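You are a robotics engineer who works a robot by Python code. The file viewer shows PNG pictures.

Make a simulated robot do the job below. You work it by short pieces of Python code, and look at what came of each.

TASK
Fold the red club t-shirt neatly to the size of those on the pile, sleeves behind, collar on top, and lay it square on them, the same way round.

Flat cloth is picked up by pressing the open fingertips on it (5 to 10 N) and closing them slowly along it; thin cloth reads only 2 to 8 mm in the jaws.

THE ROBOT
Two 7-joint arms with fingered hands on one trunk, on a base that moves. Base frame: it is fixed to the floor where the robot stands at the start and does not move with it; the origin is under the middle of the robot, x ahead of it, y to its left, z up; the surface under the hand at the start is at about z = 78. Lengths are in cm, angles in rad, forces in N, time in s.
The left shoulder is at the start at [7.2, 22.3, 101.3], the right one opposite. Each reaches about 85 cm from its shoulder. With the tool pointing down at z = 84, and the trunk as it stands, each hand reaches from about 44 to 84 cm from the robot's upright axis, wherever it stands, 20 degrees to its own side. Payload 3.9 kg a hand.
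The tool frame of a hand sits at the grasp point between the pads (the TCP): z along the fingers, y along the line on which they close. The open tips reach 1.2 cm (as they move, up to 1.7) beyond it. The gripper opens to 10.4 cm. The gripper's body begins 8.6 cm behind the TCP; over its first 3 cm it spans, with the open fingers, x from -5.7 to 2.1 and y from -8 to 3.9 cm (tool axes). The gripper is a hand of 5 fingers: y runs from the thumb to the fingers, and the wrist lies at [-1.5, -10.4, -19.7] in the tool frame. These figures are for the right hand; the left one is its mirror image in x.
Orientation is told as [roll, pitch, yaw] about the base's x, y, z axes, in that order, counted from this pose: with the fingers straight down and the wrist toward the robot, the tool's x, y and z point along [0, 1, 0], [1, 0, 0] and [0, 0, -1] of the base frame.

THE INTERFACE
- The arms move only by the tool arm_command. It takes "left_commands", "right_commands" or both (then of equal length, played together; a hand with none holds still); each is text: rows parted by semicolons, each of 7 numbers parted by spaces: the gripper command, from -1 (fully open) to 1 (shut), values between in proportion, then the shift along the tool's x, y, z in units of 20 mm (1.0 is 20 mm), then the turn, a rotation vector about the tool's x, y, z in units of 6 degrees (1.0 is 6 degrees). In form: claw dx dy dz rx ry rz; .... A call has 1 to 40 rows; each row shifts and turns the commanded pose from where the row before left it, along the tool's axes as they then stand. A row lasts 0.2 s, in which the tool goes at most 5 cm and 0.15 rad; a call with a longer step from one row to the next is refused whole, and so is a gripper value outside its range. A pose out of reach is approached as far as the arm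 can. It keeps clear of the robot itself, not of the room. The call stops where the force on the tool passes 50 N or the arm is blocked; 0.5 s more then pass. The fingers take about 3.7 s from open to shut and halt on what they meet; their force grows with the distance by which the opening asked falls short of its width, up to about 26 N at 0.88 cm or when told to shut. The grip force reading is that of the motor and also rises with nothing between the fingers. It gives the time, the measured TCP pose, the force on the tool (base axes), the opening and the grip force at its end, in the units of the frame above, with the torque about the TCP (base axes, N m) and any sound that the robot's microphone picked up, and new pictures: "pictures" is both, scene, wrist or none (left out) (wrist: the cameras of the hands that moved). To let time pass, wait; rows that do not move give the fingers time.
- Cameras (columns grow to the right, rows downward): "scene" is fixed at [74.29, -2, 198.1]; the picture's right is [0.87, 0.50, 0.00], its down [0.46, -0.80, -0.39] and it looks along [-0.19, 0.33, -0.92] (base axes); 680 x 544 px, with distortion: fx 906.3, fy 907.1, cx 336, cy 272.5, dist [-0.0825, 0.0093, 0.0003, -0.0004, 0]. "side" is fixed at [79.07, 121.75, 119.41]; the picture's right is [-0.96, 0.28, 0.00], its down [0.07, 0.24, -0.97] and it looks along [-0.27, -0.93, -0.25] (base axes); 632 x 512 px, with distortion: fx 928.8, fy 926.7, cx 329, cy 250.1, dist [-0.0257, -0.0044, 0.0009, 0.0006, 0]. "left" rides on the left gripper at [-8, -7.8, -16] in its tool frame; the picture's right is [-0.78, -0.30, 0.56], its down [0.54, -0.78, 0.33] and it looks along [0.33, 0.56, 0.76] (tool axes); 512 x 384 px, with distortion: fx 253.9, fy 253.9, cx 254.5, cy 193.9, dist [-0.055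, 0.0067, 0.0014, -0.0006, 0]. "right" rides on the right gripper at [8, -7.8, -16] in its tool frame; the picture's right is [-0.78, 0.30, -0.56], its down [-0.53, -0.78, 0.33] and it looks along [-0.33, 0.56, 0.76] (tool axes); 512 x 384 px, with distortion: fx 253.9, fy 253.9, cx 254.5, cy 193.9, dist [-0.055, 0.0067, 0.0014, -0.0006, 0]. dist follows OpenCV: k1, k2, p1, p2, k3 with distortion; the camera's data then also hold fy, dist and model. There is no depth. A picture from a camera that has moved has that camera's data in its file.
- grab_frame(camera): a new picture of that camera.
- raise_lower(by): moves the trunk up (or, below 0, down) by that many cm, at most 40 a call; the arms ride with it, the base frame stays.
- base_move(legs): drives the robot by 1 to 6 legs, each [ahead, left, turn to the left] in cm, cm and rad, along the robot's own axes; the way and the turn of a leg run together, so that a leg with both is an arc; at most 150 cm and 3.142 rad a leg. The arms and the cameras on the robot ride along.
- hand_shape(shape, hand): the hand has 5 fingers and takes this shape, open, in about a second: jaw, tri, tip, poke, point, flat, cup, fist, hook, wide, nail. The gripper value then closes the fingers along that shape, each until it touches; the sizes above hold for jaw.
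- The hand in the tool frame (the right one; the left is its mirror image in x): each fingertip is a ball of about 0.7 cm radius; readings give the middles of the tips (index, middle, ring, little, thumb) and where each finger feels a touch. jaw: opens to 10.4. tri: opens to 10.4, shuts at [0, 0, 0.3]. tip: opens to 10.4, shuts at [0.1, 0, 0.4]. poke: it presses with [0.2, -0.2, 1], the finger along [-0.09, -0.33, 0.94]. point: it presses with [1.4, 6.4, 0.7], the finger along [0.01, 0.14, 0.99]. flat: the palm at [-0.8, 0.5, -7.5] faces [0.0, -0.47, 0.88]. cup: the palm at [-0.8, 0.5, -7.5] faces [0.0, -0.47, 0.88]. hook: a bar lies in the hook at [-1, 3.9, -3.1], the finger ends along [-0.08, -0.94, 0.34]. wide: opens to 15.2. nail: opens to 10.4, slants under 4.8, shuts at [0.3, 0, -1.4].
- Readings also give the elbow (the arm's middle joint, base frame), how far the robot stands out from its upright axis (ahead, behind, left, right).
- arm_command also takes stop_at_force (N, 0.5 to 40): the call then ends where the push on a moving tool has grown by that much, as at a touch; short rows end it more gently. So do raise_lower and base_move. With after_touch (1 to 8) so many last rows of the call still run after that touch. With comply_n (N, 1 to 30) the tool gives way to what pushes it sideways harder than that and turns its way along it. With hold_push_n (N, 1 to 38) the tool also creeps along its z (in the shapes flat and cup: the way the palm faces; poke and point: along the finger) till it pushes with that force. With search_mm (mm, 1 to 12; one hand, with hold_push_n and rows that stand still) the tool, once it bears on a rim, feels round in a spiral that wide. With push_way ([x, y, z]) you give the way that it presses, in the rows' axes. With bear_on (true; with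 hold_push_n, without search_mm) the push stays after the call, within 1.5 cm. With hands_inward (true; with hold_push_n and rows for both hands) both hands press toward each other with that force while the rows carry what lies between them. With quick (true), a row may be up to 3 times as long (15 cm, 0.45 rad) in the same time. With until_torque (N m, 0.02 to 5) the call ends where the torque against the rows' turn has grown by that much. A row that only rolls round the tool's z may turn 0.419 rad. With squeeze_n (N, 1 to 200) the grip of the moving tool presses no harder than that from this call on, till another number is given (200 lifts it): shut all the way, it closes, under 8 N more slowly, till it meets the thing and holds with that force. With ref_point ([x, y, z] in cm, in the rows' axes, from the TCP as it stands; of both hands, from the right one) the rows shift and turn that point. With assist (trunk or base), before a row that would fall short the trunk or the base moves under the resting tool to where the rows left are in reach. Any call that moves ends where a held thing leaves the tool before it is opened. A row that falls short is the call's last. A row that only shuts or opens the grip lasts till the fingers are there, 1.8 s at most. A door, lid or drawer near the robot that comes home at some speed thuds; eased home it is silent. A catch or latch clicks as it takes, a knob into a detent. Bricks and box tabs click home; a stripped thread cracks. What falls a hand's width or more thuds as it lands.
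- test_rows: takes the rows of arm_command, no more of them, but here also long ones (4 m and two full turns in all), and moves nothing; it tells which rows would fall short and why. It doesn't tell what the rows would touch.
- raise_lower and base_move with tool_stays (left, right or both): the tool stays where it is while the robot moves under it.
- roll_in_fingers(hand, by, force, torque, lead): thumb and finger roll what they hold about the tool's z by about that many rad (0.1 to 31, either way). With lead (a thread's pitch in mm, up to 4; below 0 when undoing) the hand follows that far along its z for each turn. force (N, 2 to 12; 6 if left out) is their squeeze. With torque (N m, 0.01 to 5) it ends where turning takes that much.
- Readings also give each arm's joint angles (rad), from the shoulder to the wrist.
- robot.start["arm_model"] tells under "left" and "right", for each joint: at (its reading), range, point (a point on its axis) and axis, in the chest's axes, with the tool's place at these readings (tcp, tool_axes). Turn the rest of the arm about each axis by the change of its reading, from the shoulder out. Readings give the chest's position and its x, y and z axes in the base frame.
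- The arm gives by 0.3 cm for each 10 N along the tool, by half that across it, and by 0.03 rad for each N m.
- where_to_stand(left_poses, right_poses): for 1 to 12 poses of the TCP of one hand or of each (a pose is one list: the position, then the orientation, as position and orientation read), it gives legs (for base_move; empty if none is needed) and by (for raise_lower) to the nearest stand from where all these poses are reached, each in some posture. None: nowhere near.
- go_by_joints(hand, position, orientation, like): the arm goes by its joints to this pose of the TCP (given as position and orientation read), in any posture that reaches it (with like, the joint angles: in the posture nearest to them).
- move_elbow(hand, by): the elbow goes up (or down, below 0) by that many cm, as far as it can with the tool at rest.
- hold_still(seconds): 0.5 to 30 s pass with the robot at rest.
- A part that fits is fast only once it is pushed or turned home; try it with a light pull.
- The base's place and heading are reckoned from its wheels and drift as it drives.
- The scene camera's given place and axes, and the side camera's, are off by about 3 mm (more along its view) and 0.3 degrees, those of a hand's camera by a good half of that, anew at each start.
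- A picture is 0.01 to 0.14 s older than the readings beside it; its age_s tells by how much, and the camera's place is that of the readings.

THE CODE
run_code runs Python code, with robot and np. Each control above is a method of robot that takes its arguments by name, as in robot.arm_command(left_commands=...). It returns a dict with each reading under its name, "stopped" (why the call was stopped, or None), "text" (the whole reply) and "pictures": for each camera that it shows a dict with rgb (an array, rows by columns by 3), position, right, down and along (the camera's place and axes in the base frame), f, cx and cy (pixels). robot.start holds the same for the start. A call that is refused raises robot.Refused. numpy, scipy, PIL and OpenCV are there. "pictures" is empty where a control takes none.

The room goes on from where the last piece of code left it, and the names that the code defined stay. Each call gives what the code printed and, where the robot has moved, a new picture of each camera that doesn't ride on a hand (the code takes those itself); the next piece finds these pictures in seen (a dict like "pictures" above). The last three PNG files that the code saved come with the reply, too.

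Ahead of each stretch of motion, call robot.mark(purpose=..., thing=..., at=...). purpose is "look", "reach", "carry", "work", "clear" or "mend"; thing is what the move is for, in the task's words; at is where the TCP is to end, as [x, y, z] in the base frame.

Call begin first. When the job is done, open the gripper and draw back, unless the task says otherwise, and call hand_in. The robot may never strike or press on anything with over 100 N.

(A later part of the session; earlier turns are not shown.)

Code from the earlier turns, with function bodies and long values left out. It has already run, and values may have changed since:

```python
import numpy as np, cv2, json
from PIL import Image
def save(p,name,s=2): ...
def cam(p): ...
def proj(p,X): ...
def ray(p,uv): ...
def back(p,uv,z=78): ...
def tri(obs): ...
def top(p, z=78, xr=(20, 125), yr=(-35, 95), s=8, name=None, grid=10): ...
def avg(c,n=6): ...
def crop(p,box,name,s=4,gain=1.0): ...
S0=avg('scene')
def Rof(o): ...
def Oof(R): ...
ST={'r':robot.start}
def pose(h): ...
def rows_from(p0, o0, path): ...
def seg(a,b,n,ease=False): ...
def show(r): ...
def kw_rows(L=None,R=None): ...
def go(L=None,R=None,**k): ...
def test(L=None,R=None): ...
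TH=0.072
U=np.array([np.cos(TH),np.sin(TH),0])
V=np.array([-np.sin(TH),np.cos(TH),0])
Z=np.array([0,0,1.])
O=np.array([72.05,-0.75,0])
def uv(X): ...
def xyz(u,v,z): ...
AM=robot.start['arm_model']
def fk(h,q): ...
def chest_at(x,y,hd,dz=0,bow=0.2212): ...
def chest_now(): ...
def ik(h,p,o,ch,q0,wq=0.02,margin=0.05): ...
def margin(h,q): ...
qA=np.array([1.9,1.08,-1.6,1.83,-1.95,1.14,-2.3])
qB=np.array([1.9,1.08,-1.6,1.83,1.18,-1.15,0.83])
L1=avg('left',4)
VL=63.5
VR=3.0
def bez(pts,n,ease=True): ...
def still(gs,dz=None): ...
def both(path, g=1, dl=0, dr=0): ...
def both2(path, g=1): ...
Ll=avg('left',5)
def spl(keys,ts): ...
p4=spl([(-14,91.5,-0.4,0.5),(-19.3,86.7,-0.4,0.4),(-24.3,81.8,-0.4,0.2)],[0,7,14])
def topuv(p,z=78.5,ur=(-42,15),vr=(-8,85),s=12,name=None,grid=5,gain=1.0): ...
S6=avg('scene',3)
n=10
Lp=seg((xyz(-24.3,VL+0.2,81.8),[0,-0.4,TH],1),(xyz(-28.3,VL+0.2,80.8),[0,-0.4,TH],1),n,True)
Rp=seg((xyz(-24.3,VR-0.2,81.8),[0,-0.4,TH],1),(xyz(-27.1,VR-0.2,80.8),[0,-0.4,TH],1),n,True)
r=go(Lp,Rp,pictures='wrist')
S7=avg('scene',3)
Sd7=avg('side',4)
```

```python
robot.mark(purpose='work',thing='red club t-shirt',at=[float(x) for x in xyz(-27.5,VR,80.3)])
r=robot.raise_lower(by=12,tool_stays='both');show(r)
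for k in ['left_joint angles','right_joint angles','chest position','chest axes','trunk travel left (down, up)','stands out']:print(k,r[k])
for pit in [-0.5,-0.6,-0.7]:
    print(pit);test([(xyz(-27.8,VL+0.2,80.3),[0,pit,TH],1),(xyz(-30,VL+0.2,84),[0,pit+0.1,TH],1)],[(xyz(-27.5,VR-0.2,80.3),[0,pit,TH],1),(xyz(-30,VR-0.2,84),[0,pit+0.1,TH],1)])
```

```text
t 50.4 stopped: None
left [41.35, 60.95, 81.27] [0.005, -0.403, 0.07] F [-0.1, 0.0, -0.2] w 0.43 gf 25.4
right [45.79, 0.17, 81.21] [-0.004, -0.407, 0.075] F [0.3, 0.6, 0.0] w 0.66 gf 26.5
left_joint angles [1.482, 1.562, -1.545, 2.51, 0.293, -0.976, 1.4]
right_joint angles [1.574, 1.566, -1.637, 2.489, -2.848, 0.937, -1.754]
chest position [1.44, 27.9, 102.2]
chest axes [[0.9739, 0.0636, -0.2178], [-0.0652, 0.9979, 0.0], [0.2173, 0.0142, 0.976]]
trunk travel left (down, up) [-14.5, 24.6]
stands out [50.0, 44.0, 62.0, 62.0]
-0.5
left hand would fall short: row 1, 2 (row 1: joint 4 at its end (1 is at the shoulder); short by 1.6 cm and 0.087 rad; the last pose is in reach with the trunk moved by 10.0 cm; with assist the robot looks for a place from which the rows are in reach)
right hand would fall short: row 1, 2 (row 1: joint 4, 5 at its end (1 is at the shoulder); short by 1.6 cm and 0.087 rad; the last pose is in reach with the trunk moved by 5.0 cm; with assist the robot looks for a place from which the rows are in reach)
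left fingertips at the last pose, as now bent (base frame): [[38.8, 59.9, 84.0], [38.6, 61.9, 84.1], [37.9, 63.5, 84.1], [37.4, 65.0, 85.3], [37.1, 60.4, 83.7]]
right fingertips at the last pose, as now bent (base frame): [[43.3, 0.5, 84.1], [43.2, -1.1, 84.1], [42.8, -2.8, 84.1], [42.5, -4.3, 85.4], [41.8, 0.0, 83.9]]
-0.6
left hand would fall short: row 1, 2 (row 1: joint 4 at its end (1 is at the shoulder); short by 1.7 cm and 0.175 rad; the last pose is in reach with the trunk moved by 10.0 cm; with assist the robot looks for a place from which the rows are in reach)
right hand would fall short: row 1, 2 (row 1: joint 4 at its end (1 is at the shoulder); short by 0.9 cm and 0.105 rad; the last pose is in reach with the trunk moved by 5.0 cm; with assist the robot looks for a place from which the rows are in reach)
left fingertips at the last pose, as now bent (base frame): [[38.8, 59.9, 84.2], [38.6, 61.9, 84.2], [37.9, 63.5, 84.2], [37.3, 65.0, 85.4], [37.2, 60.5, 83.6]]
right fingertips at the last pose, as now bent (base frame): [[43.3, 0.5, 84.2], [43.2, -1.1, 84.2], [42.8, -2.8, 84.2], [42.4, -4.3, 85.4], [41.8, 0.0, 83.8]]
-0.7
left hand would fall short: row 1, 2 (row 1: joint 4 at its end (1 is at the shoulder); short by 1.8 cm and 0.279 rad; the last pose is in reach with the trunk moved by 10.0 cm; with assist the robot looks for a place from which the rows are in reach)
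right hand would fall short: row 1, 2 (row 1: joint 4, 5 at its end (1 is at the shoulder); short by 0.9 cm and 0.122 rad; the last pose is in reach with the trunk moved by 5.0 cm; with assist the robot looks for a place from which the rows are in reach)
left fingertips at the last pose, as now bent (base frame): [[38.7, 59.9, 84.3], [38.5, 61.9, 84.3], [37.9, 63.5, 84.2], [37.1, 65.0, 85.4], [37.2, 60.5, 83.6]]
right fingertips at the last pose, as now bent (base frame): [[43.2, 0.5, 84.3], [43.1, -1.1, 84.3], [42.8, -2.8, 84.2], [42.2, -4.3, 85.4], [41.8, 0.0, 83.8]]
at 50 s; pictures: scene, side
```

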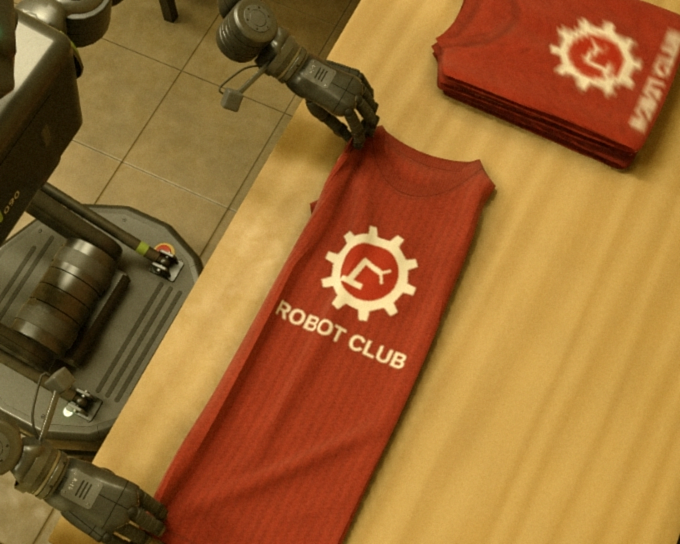

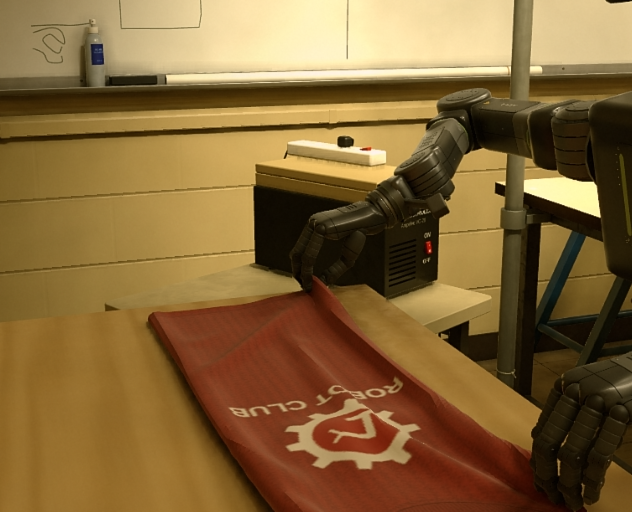

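```python
print([l for l in r['text'].split('\n') if 'short' in l or 'stop' in l or 'reach' in l or 'keep' in l])
for pit in [-0.35,-0.3,-0.25]:
    print(pit);t=robot.test_rows(**kw_rows([(xyz(-27.3,VL+0.2,80.2),[0,pit,TH],1),(xyz(-28.5,VL+0.2,80.4),[0,pit+0.1,TH],1),(xyz(-28.5,VL+0.2,86),[0,0,TH],1)],[(xyz(-27.0,VR-0.2,80.2),[0,pit,TH],1),(xyz(-28.5,VR-0.2,80.4),[0,pit+0.1,TH],1),(xyz(-28.5,VR-0.2,86),[0,0,TH],1)]));print([l for l in t['text'].split('\n') if 'fingertips' not in l])
```

```text
['right hand out of reach, approached as far as the arm can: row 1']
-0.35
['every row is in reach']
-0.3
['every row is in reach']
-0.25
['every row is in reach']
at 50 s; pictures: scene, side
```

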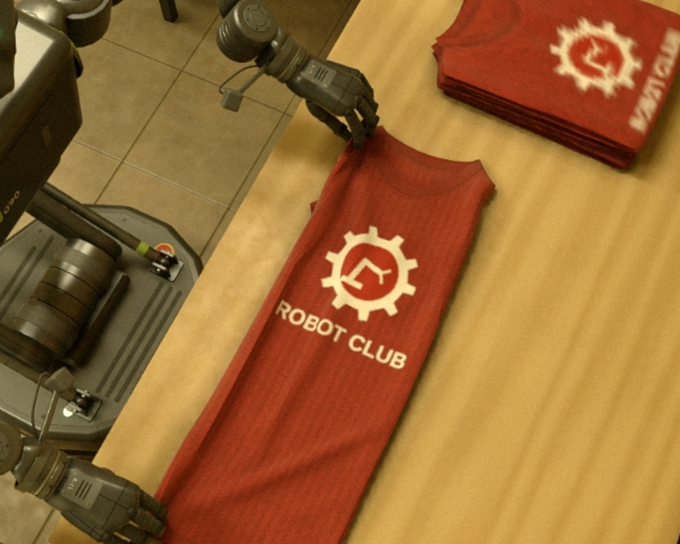

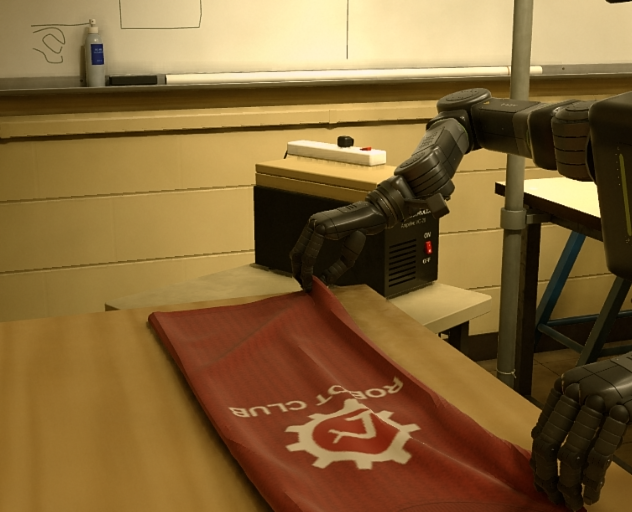

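```python
g35=1-2*3.6/10.4
def rel(v,u0):
    a=(xyz(-26.2,v,81.25),[0,-0.4,TH],1)
    b=(xyz(u0,v,80.1),[0,-0.33,TH],1)
    c=(xyz(u0-1.6,v,80.3),[0,-0.2,TH],g35)
    d=(xyz(u0-2.8,v,82.5),[0,-0.1,TH],g35)
    e=(xyz(u0-1.5,v,92),[0,0,TH],g35)
    return seg(a,b,4,True)+seg(b,c,7)+seg(c,d,4)+seg(d,e,6,True)
Lp=rel(VL+0.1,-27.4);Rp=rel(VR-0.1,-27.1)
t=test(Lp,Rp)
if 'every row' in t['text']:
    robot.mark(purpose='work',thing='red club t-shirt',at=[float(x) for x in Rp[3][0]])
    r=go(Lp[:4],Rp[:4])
    robot.mark(purpose='clear',thing='red club t-shirt',at=[float(x) for x in Rp[-1][0]])
    r=go(Lp[4:],Rp[4:],pictures='wrist');print([l for l in r['text'].split('\n') if 'reach' in l])
    S8=avg('scene',3);topuv(S8,z=79,name='c.png',gain=1.2);save(r['pictures']['right'],'b.png');save(r['pictures']['left'],'a.png')
```

```text
every row is in reach
left fingertips at the last pose, as now bent (base frame): [[39.8, 59.8, 91.6], [39.7, 61.8, 91.7], [39.1, 63.5, 91.9], [39.0, 65.0, 93.2], [38.2, 60.4, 91.9]]
right fingertips at the last pose, as now bent (base frame): [[44.6, 0.7, 91.5], [44.5, -0.9, 91.6], [44.3, -2.6, 91.8], [44.5, -4.1, 93.1], [43.2, 0.2, 91.9]]
t 51.9 stopped: None
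left [40.09, 60.74, 80.13] [-0.005, -0.332, 0.073] F [0.1, -0.4, -0.1] w 0.43 gf 26.0
right [44.77, 0.2, 80.08] [-0.002, -0.33, 0.075] F [0.2, 0.3, 0.2] w 0.66 gf 26.4
t 55.7 stopped: None
left [38.73, 60.62, 92.01] [0.002, -0.002, 0.073] F [-0.3, -0.3, -0.5] w 3.62 gf 0.1
right [43.42, 0.06, 92.0] [-0.002, 0.0, 0.066] F [0.0, -0.1, 0.0] w 3.47 gf 0.0
[]
at 56 s; pictures: scene, side, c.png, b.png, a.png
```

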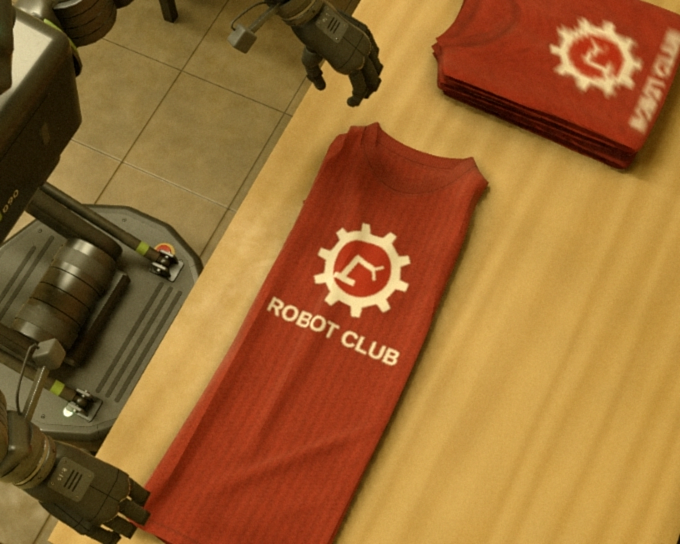

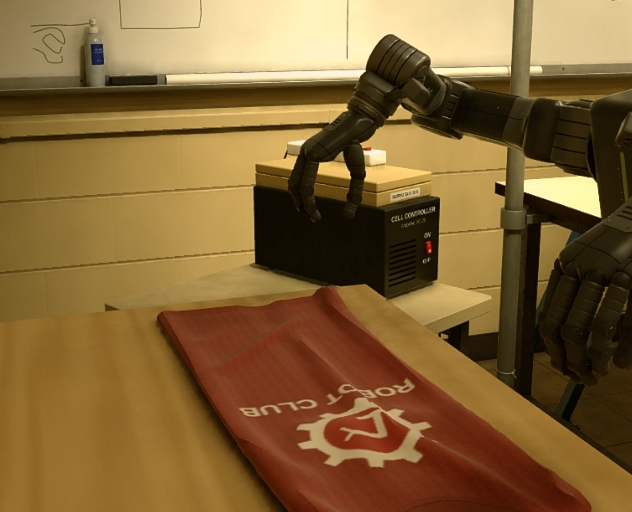

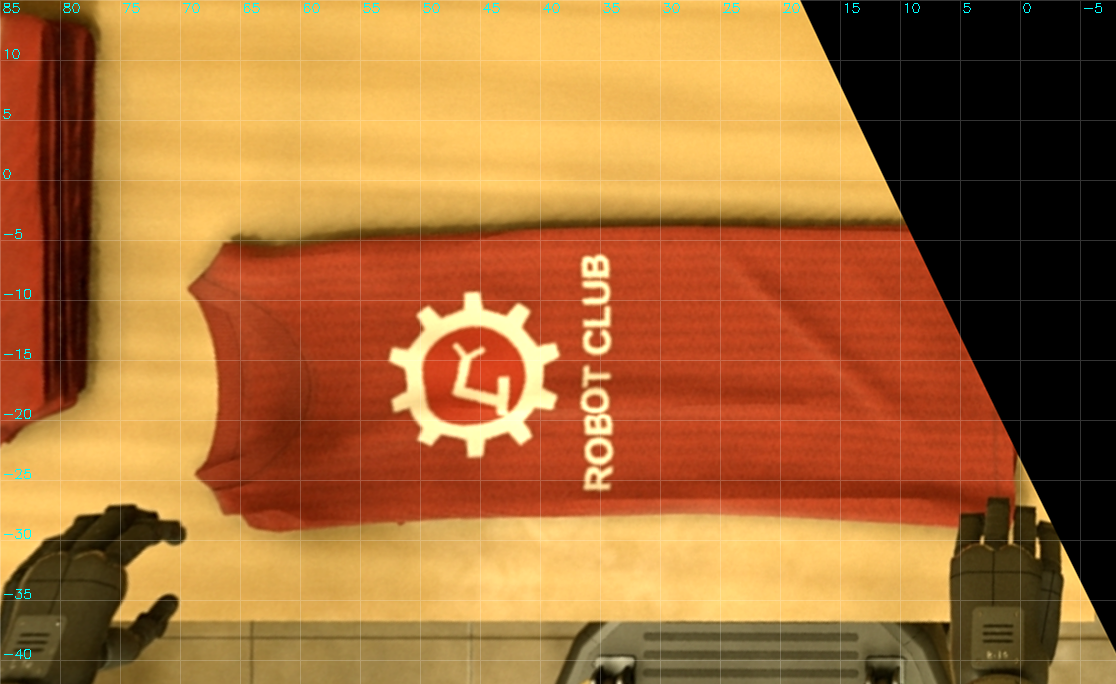

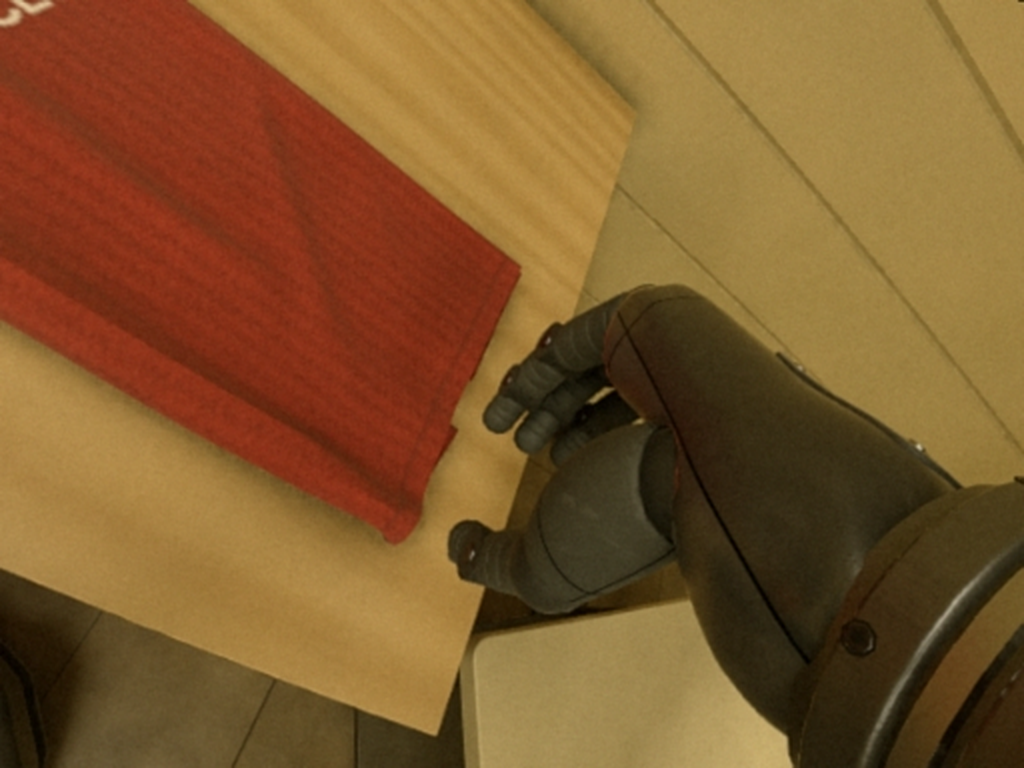

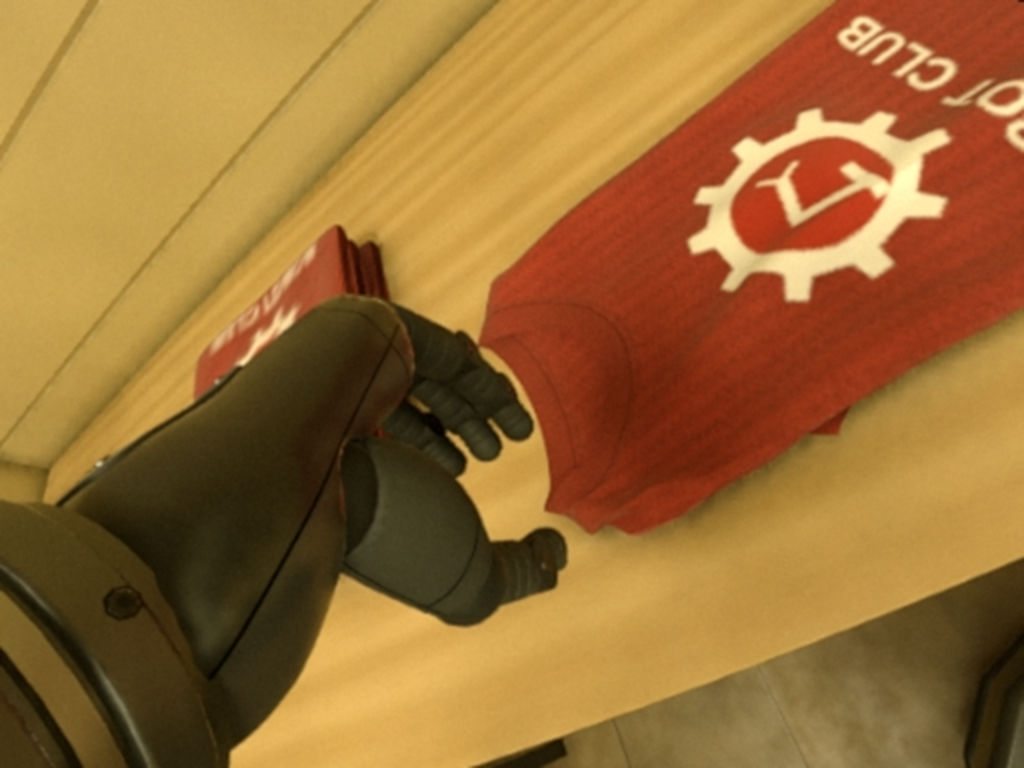

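```python
R8=avg('right',5);L8=avg('left',5);Sd8=avg('side',5)
topuv(R8,z=78.8,ur=(-36,2),vr=(-6,38),s=24,name='a.png',gain=1.4)
topuv(L8,z=78.8,ur=(-36,2),vr=(28,76),s=24,name='b.png',gain=1.4)
crop(Sd8,(130,260,632,512),'c.png',3,1.8)
```

```text
at 56 s; pictures: a.png, b.png, c.png
```

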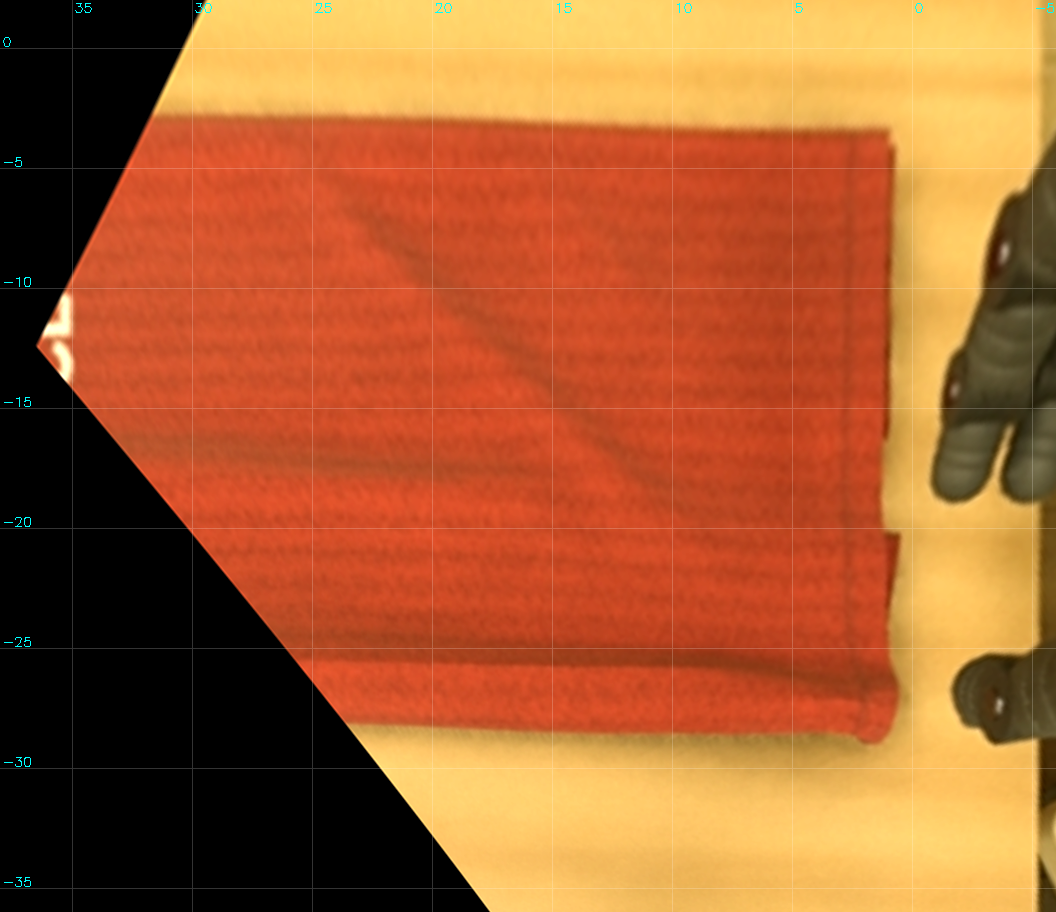

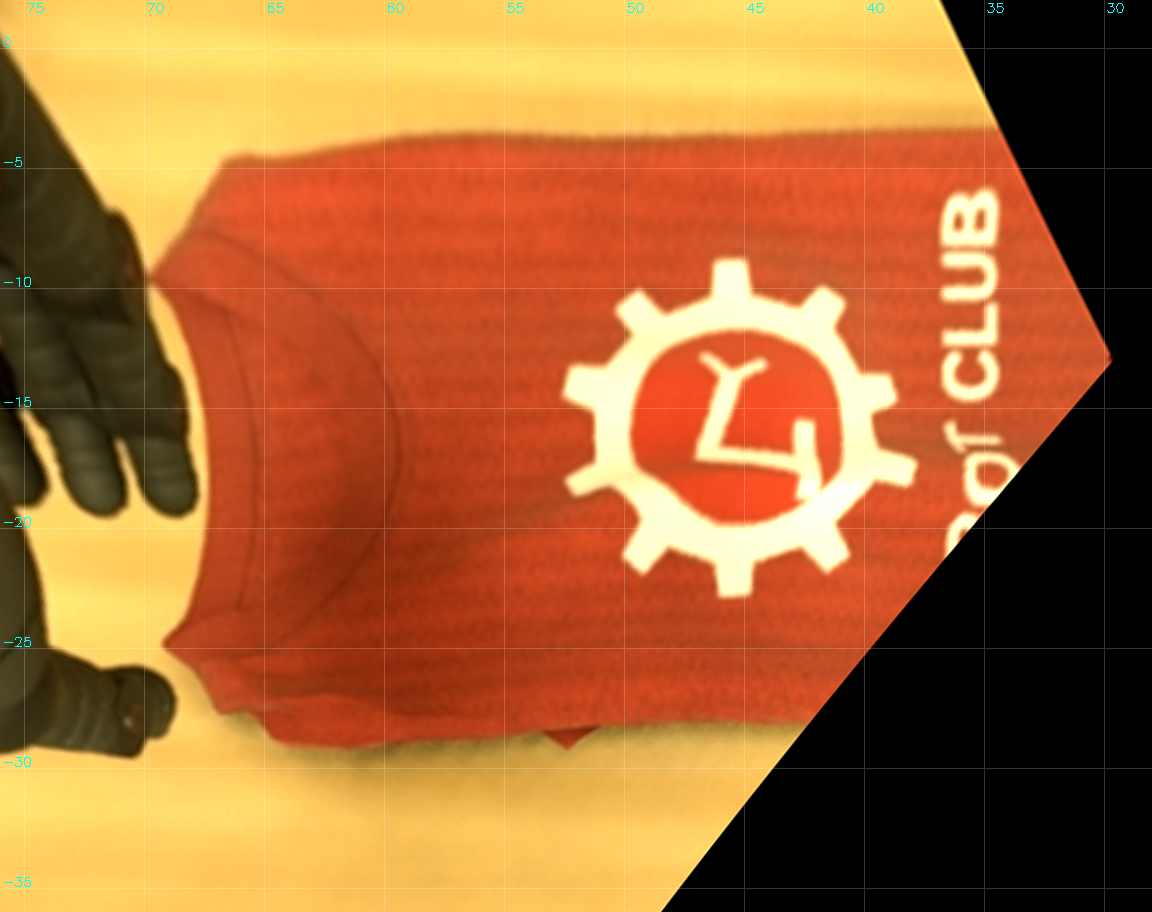

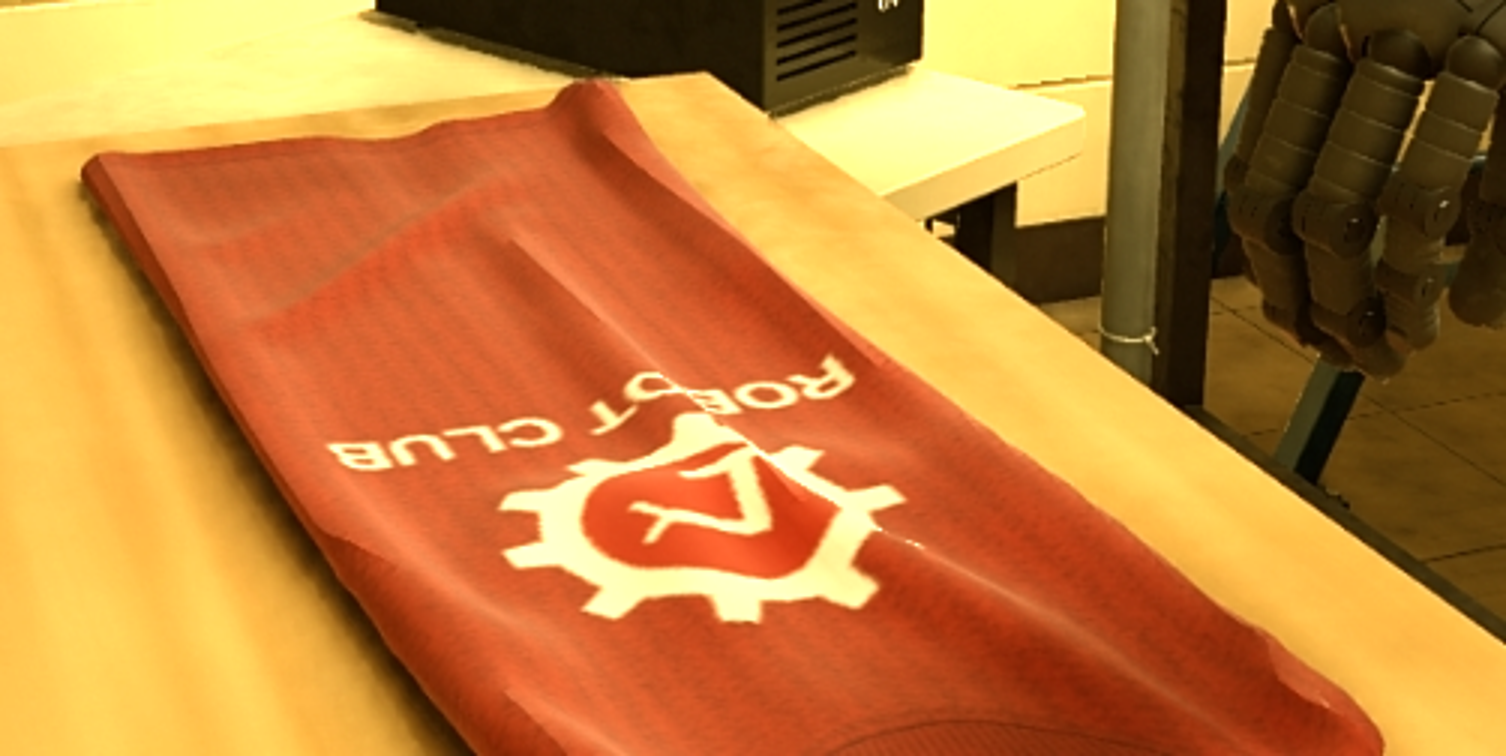

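```python
print(Ll['position'],L1['position'])
crop(Ll,(60,280,300,384),'a.png',5,1.5)
crop(L1,(80,310,340,384),'b.png',5,2.0)
for nm,p,q in [('bookcorner',Ll,(135,358)),('book2',Ll,(162,383)),('grey',Ll,(185,372)),('barend',L1,(299,349)),('bar2',L1,(175,381)),('white',L1,(163,379)),('tablecorner',L8,(24,235))]:
    print(nm,[back(p,q,z)[0].round(0).tolist() for z in (0,45,78)])
print(back(S0,(171,21),0),back(S0,(165,0),0),back(S0,(165,0),20))
```

```text
[ 26.77  51.79 141.35] [ 25.01  55.81 123.88]
bookcorner [[138.0, 345.0, 0.0], [103.0, 252.0, 45.0], [77.0, 183.0, 78.0]]
book2 [[104.0, 278.0, 0.0], [80.0, 206.0, 45.0], [62.0, 153.0, 78.0]]
grey [[108.0, 249.0, 0.0], [82.0, 186.0, 45.0], [63.0, 140.0, 78.0]]
barend [[23.0, 117.0, 0.0], [24.0, 95.0, 45.0], [24.0, 78.0, 78.0]]
bar2 [[24.0, 203.0, 0.0], [25.0, 149.0, 45.0], [25.0, 110.0, 78.0]]
white [[27.0, 214.0, 0.0], [26.0, 156.0, 45.0], [26.0, 114.0, 78.0]]
tablecorner [[266.0, 508.0, 0.0], [169.0, 318.0, 45.0], [97.0, 179.0, 78.0]]
[[-42.06545748 111.6986712    0.        ]] [[-47.54276971 116.83025806   0.        ]] [[-35.24264152 104.83326078  20.        ]]
at 56 s; pictures: a.png, b.png
```

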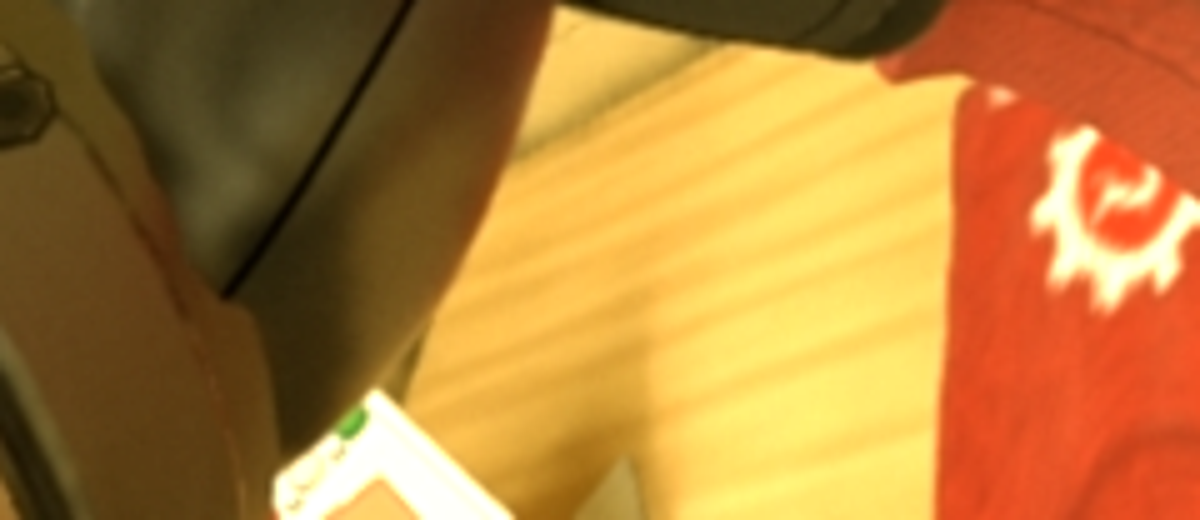

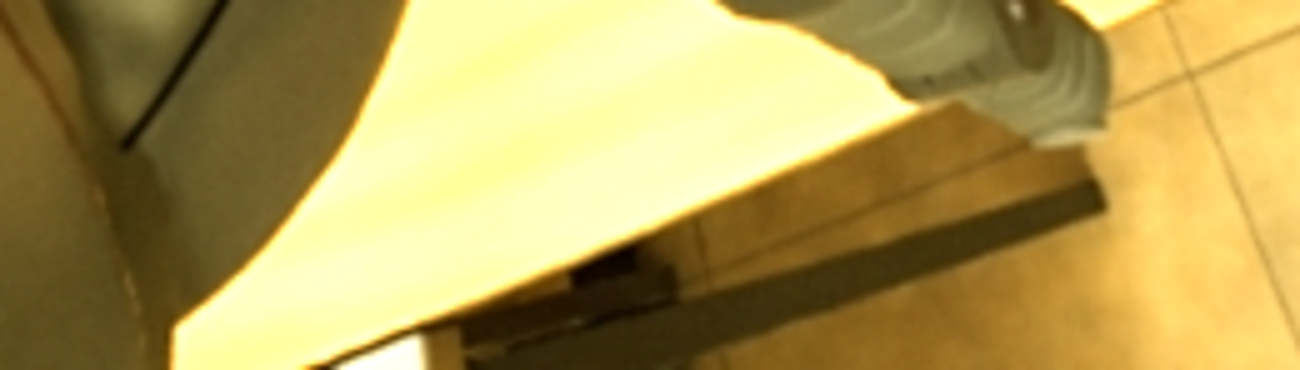

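```python
topuv(S0,z=83,ur=(-26,18),vr=(72,110),s=24,name='a.png',gain=1.3)
topuv(Ll,z=83,ur=(-26,18),vr=(72,110),s=24,name='b.png',gain=1.3)
print(np.linalg.norm(np.diff(np.array(AM['left']['point'])[[1,3,5]],axis=0),axis=1))
def hands(cu,cv,z,yaw,D,pit,phi):
    c=xyz(cu,cv,z);e=np.array([-np.sin(TH+yaw),np.cos(TH+yaw),0])
    return (c+e*D/2,[-phi,pit,TH+yaw]),(c-e*D/2,[phi,pit,TH+yaw])
def evalstand(st,seq,dz):
    X=xyz(st[0],st[1],0);ch=chest_at(X[0],X[1],TH+st[2],dz);res={}
    for i,(h,q0) in enumerate([('left',qB),('right',qA)]):
        q=q0;out=[]
        for s in seq:
            p,o=hands(*s)[i];q,e1,e2,pts=ik(h,p,o,ch,q,wq=0.1);out.append((e1+30*e2,margin(h,q),pts[3],q))
        res[h]=out
    return res
pick=[(-15.7,33,z,-np.pi/2,17.5,p,0.2) for z,p in [(79.5,0),(100,-0.1),(120,-0.2)]]
for st in [(-62,60,-0.7),(-62,64,-0.85),(-62,70,-0.9),(-65,64,-0.75),(-65,68,-0.9)]:
    R_=evalstand(st,pick,12);print(st,' | '.join(' '.join('%.1f/%.2f'%o[:2] for o in R_[h]) for h in R_),[R_[h][0][2].round(0).tolist() for h in R_])
lay=[(-21,91.5,120,0,19,-0.2,0.2),(-5,91.5,102,0,19,0.1,0.2),(11,91.5,86,0,19,0.3,0.2)]
for st in [(-62,80,0),(-62,80,0.2),(-62,74,0.3),(-58,80,0.15),(-58,74,0.25),(-56,76,0.3),(-56,84,0.1)]:
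  for dz in [12,4]:
    R_=evalstand(st,lay,dz);print(st,dz,' | '.join(' '.join('%.1f/%.2f'%o[:2] for o in R_[h]) for h in R_),[o[2].round(0).tolist() for o in R_['left']])
```

```text
[32.82147163 30.3079676 ]
(-62, 60, -0.7) 0.0/1.10 0.0/0.85 0.0/0.58 | 0.0/0.34 0.0/0.34 0.0/0.16 [[56.0, 70.0, 103.0], [28.0, 16.0, 113.0]]
(-62, 64, -0.85) 0.0/1.12 0.0/0.88 0.0/0.59 | 0.0/0.29 0.0/0.29 0.0/0.22 [[58.0, 71.0, 104.0], [22.0, 19.0, 111.0]]
(-62, 70, -0.9) 0.0/1.13 0.0/0.88 0.0/0.61 | 0.0/0.36 0.0/0.36 0.0/0.27 [[58.0, 71.0, 103.0], [18.0, 22.0, 111.0]]
(-65, 64, -0.75) 0.0/1.03 0.0/0.81 0.0/0.56 | 0.0/0.35 0.0/0.33 0.0/0.20 [[54.0, 69.0, 103.0], [22.0, 19.0, 112.0]]
(-65, 68, -0.9) 0.0/1.13 0.0/0.84 0.0/0.57 | 0.0/0.26 0.0/0.26 0.0/0.24 [[55.0, 70.0, 103.0], [17.0, 23.0, 110.0]]
(-62, 80, 0) 12 0.0/0.25 0.0/0.70 0.0/0.53 | 0.0/0.43 0.0/0.74 1.6/0.05 [[21.0, 128.0, 121.0], [29.0, 124.0, 115.0], [41.0, 108.0, 109.0]]
(-62, 80, 0) 4 0.0/0.29 0.0/0.58 0.0/0.57 | 0.0/0.36 0.0/0.65 1.0/0.15 [[22.0, 125.0, 118.0], [30.0, 123.0, 111.0], [41.0, 109.0, 105.0]]
(-62, 80, 0.2) 12 0.0/0.37 0.0/0.74 4.0/0.37 | 0.0/0.32 0.0/0.66 0.0/0.68 [[17.0, 127.0, 124.0], [28.0, 123.0, 116.0], [37.0, 106.0, 109.0]]
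(-62, 80, 0.2) 4 0.0/0.44 0.0/0.63 3.5/0.35 | 0.0/0.25 0.0/0.57 0.0/0.68 [[18.0, 125.0, 119.0], [28.0, 121.0, 112.0], [37.0, 106.0, 105.0]]
(-62, 74, 0.3) 12 0.0/0.47 0.0/0.76 6.9/0.35 | 0.0/0.30 0.0/0.63 0.0/0.72 [[12.0, 123.0, 122.0], [25.0, 118.0, 115.0], [34.0, 102.0, 109.0]]
(-62, 74, 0.3) 4 0.0/0.50 0.0/0.65 6.5/0.35 | 0.0/0.23 0.0/0.54 0.0/0.73 [[14.0, 121.0, 118.0], [25.0, 116.0, 112.0], [35.0, 103.0, 105.0]]
(-58, 80, 0.15) 12 0.0/0.24 0.0/0.68 0.0/0.60 | 0.0/0.29 0.0/0.57 0.0/0.73 [[20.0, 128.0, 123.0], [30.0, 125.0, 116.0], [41.0, 110.0, 108.0]]
(-58, 80, 0.15) 4 0.0/0.36 0.0/0.60 0.0/0.62 | 0.0/0.24 0.0/0.56 0.0/0.74 [[21.0, 126.0, 119.0], [30.0, 124.0, 112.0], [41.0, 111.0, 105.0]]
(-58, 74, 0.25) 12 0.0/0.33 0.0/0.74 10.0/0.05 | 0.0/0.29 0.0/0.61 0.0/0.74 [[14.0, 124.0, 121.0], [26.0, 120.0, 115.0], [41.0, 97.0, 111.0]]
(-58, 74, 0.25) 4 0.0/0.42 0.0/0.62 4.8/0.05 | 0.0/0.22 0.0/0.54 0.0/0.75 [[17.0, 122.0, 117.0], [27.0, 119.0, 111.0], [41.0, 98.0, 107.0]]
(-56, 76, 0.3) 12 0.0/0.29 0.0/0.74 0.0/0.27 | 0.0/0.24 0.0/0.45 0.0/0.89 [[16.0, 126.0, 122.0], [27.0, 122.0, 116.0], [41.0, 103.0, 109.0]]
(-56, 76, 0.3) 4 0.0/0.43 0.0/0.63 0.0/0.35 | 0.0/0.16 0.0/0.49 0.0/0.76 [[17.0, 124.0, 118.0], [28.0, 121.0, 112.0], [41.0, 104.0, 105.0]]
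(-56, 84, 0.1) 12 0.0/0.17 0.0/0.55 0.0/0.74 | 0.0/0.21 0.0/0.48 0.0/0.79 [[25.0, 131.0, 125.0], [33.0, 129.0, 117.0], [43.0, 117.0, 108.0]]
(-56, 84, 0.1) 4 0.0/0.30 0.0/0.58 0.0/0.72 | 0.0/0.23 0.0/0.55 0.0/0.79 [[26.0, 129.0, 121.0], [34.0, 127.0, 113.0], [43.0, 117.0, 104.0]]
at 56 s; pictures: a.png, b.png
```

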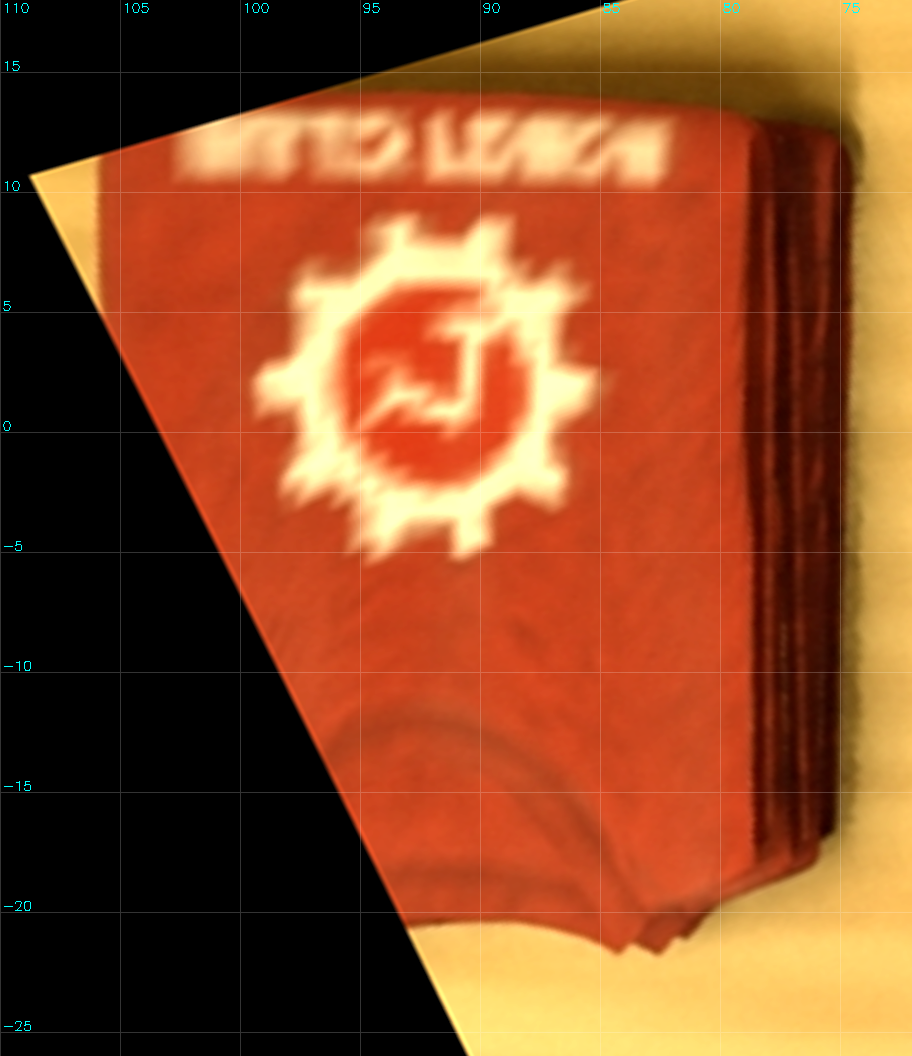

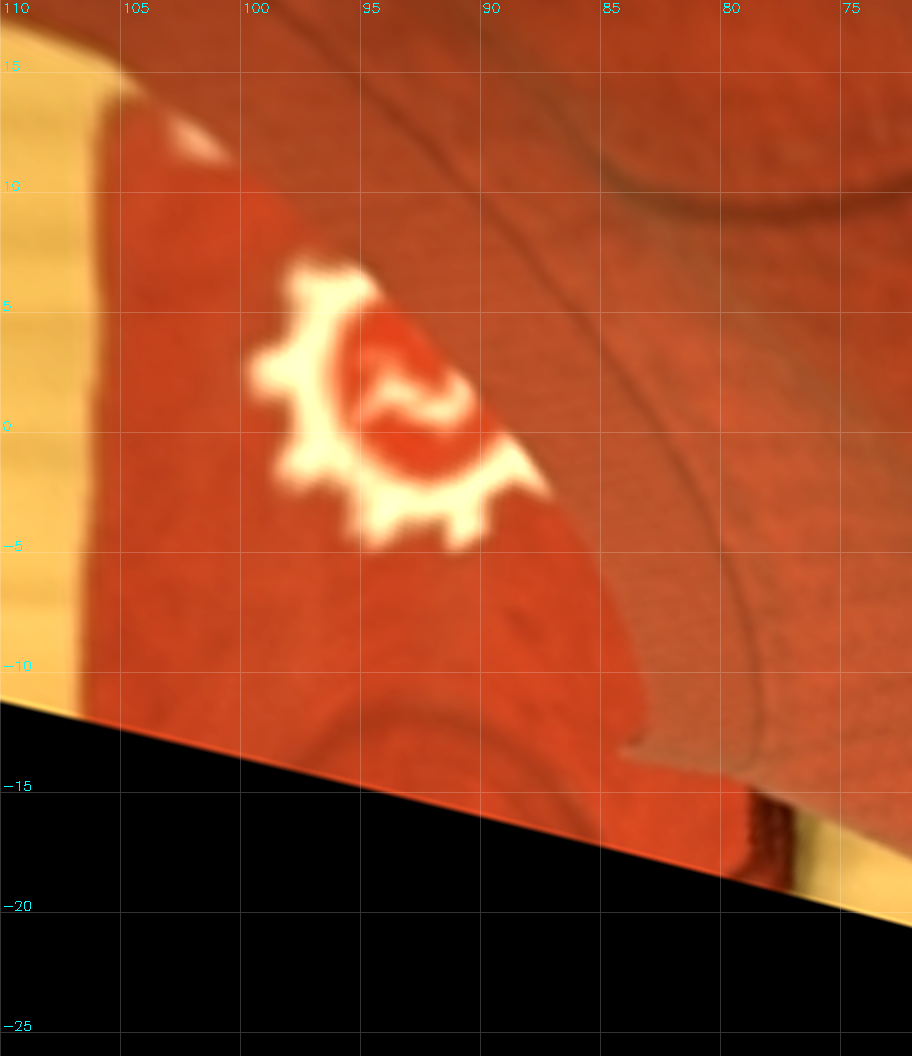

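```python
def leg_to(u,v,hd):
    x,y,h=ST['r']['robot x, y, heading'];X=xyz(u,v,0);th=TH+hd-h
    d=np.array([X[0]-x,X[1]-y]);a=-(h+th/2)
    d=np.array([[np.cos(a),-np.sin(a)],[np.sin(a),np.cos(a)]])@d/np.sinc(th/2/np.pi)
    return [float(d[0]),float(d[1]),float(th)]
robot.mark(purpose='reach',thing='red club t-shirt',at=[float(x) for x in xyz(-24,33,80)])
r=robot.raise_lower(by=12);show(r)
for k in ['chest position','chest axes','trunk travel left (down, up)','stands out']:print(k,r[k])
lg=leg_to(-63,66,-0.85);print(lg)
r=robot.base_move(legs=[lg]);show(r)
for k in ['robot x, y, heading','chest position','chest axes','stands out','left_joint angles','right_joint angles']:print(k,r[k])
print(uv(r['robot x, y, heading']))
L9=avg('left',4);R9=avg('right',4);save(L9,'a.png');save(R9,'b.png')
```

```text
t 57.9 stopped: None
left [38.71, 60.61, 103.92] [0.002, 0.0, 0.072] F [-0.1, 0.1, -0.2] w 3.62 gf 0.0
right [43.38, 0.06, 103.89] [-0.002, 0.004, 0.065] F [-0.5, 0.2, 0.3] w 3.47 gf 0.0
chest position [-3.12, 27.6, 114.95]
chest axes [[0.9961, 0.0651, -0.06], [-0.0652, 0.9979, 0.0], [0.0599, 0.0039, 0.9982]]
trunk travel left (down, up) [-26.5, 12.6]
stands out [50.0, 39.0, 60.0, 60.0]
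[-5.693231034408058, 33.91158811551296, -0.845]
t 60.6 stopped: None
left [55.95, 51.41, 104.03] [0.002, -0.002, -0.791] F [0.0, 0.4, -0.1] w 3.62 gf 0.0
right [13.04, 8.49, 103.94] [0.0, 0.002, -0.798] F [0.1, 0.1, 0.1] w 3.47 gf 0.0
robot x, y, heading [4.97, 60.75, -0.794]
chest position [3.72, 61.71, 114.95]
chest axes [[0.6976, -0.714, -0.0598], [0.7153, 0.6988, 0.0011], [0.0411, -0.0436, 0.9982]]
stands out [50.0, 39.0, 60.0, 61.0]
left_joint angles [1.23, 1.237, -0.771, 2.204, 1.204, -1.571, 0.843]
right_joint angles [1.337, 1.258, -0.902, 2.173, -1.916, 1.518, -2.311]
[-62.48  66.17  -0.79]
at 61 s; pictures: scene, side, a.png, b.png
```

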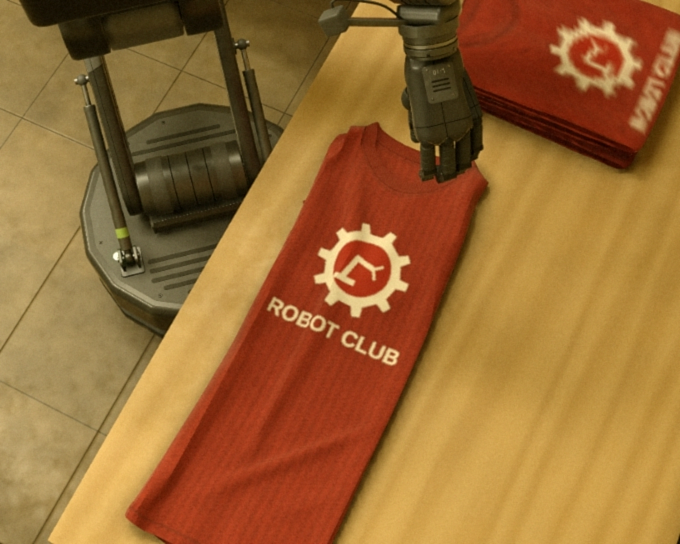

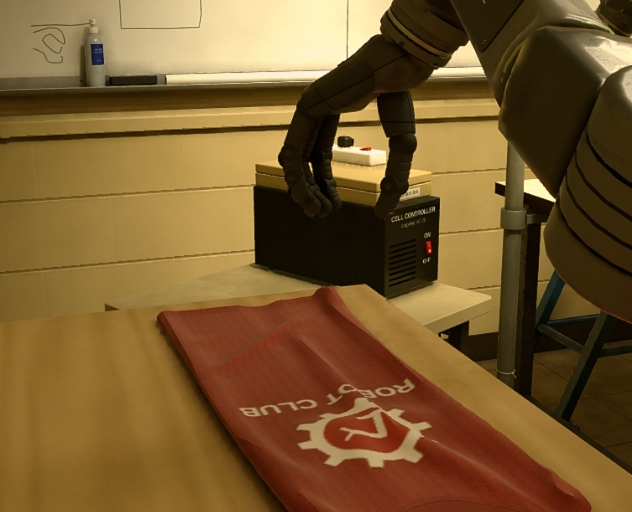

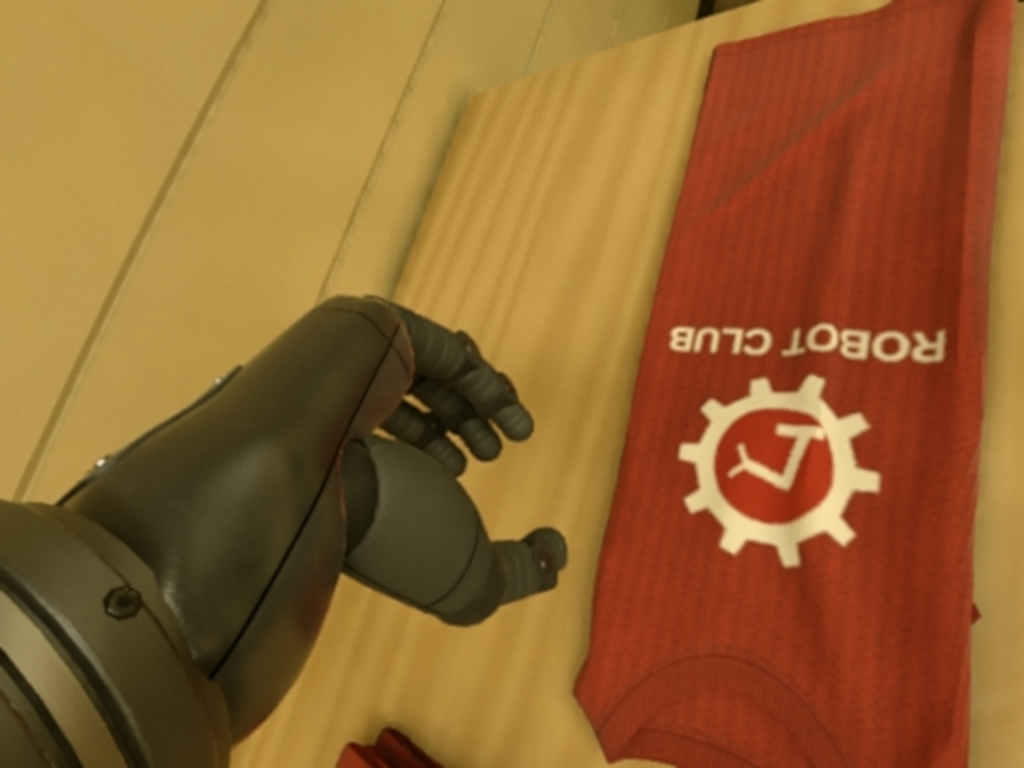

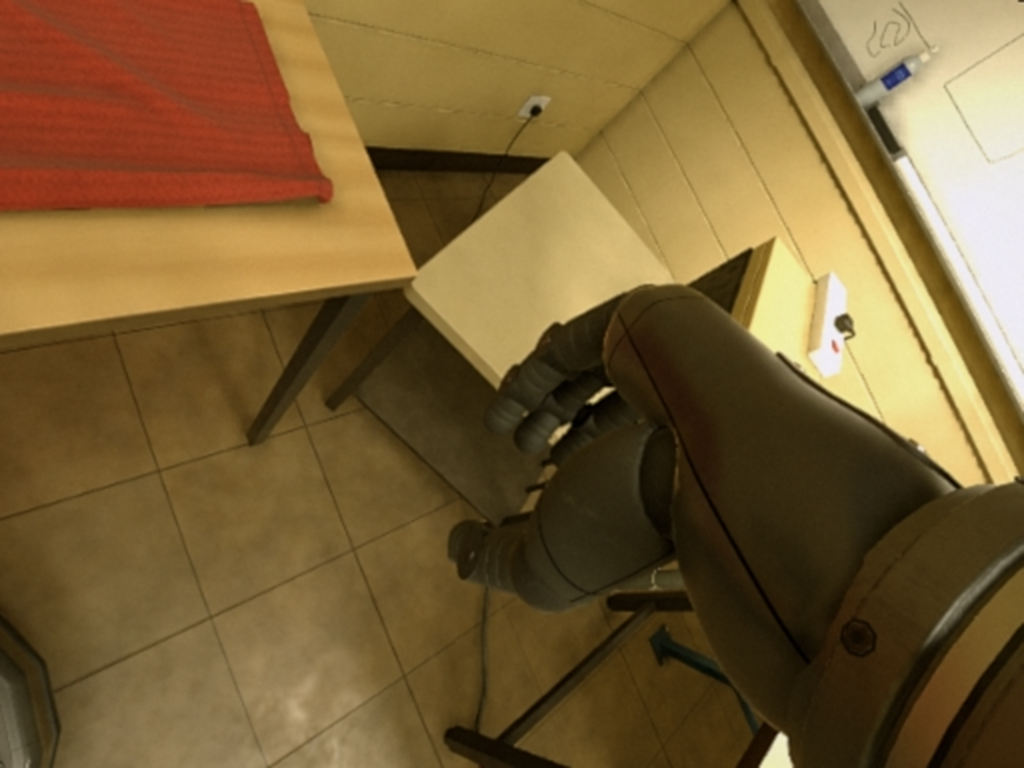

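```python
S9=avg('scene',3)
a=topuv(S9,z=79,ur=(-36,2),vr=(-4,76),s=14,gain=1.3);b=topuv(L9,z=79,ur=(-36,2),vr=(-4,76),s=14,gain=1.3)
Image.fromarray(np.vstack([a,b])).save('a.png')
def T(seq,g=0):
    H=[hands(*s) for s in seq]
    t=robot.test_rows(**kw_rows([(h[0][0],h[0][1],g) for h in H],[(h[1][0],h[1][1],g) for h in H]))
    print([l for l in t['text'].split('\n') if 'fingertips' not in l]);return t
Y0=-np.pi/2
for D,phi in [(17,0.2),(17,0.15),(18.5,0.15),(18.5,0.1)]:
    print(D,phi);T([(-17,33,92,Y0+0.1,D+6,0,phi),(-15.7,33,84,Y0,D,0,phi),(-15.7,33,79.5,Y0,D,0,phi),(-15.7,33,100,Y0,D+1.5,-0.1,phi),(-20,40,120,Y0+0.5,D+1.5,-0.2,phi)])
```

```text
17 0.2
['every row is in reach']
17 0.15
['every row is in reach']
18.5 0.15
['every row is in reach']
18.5 0.1
['every row is in reach']
at 61 s; pictures: scene, side, a.png
```

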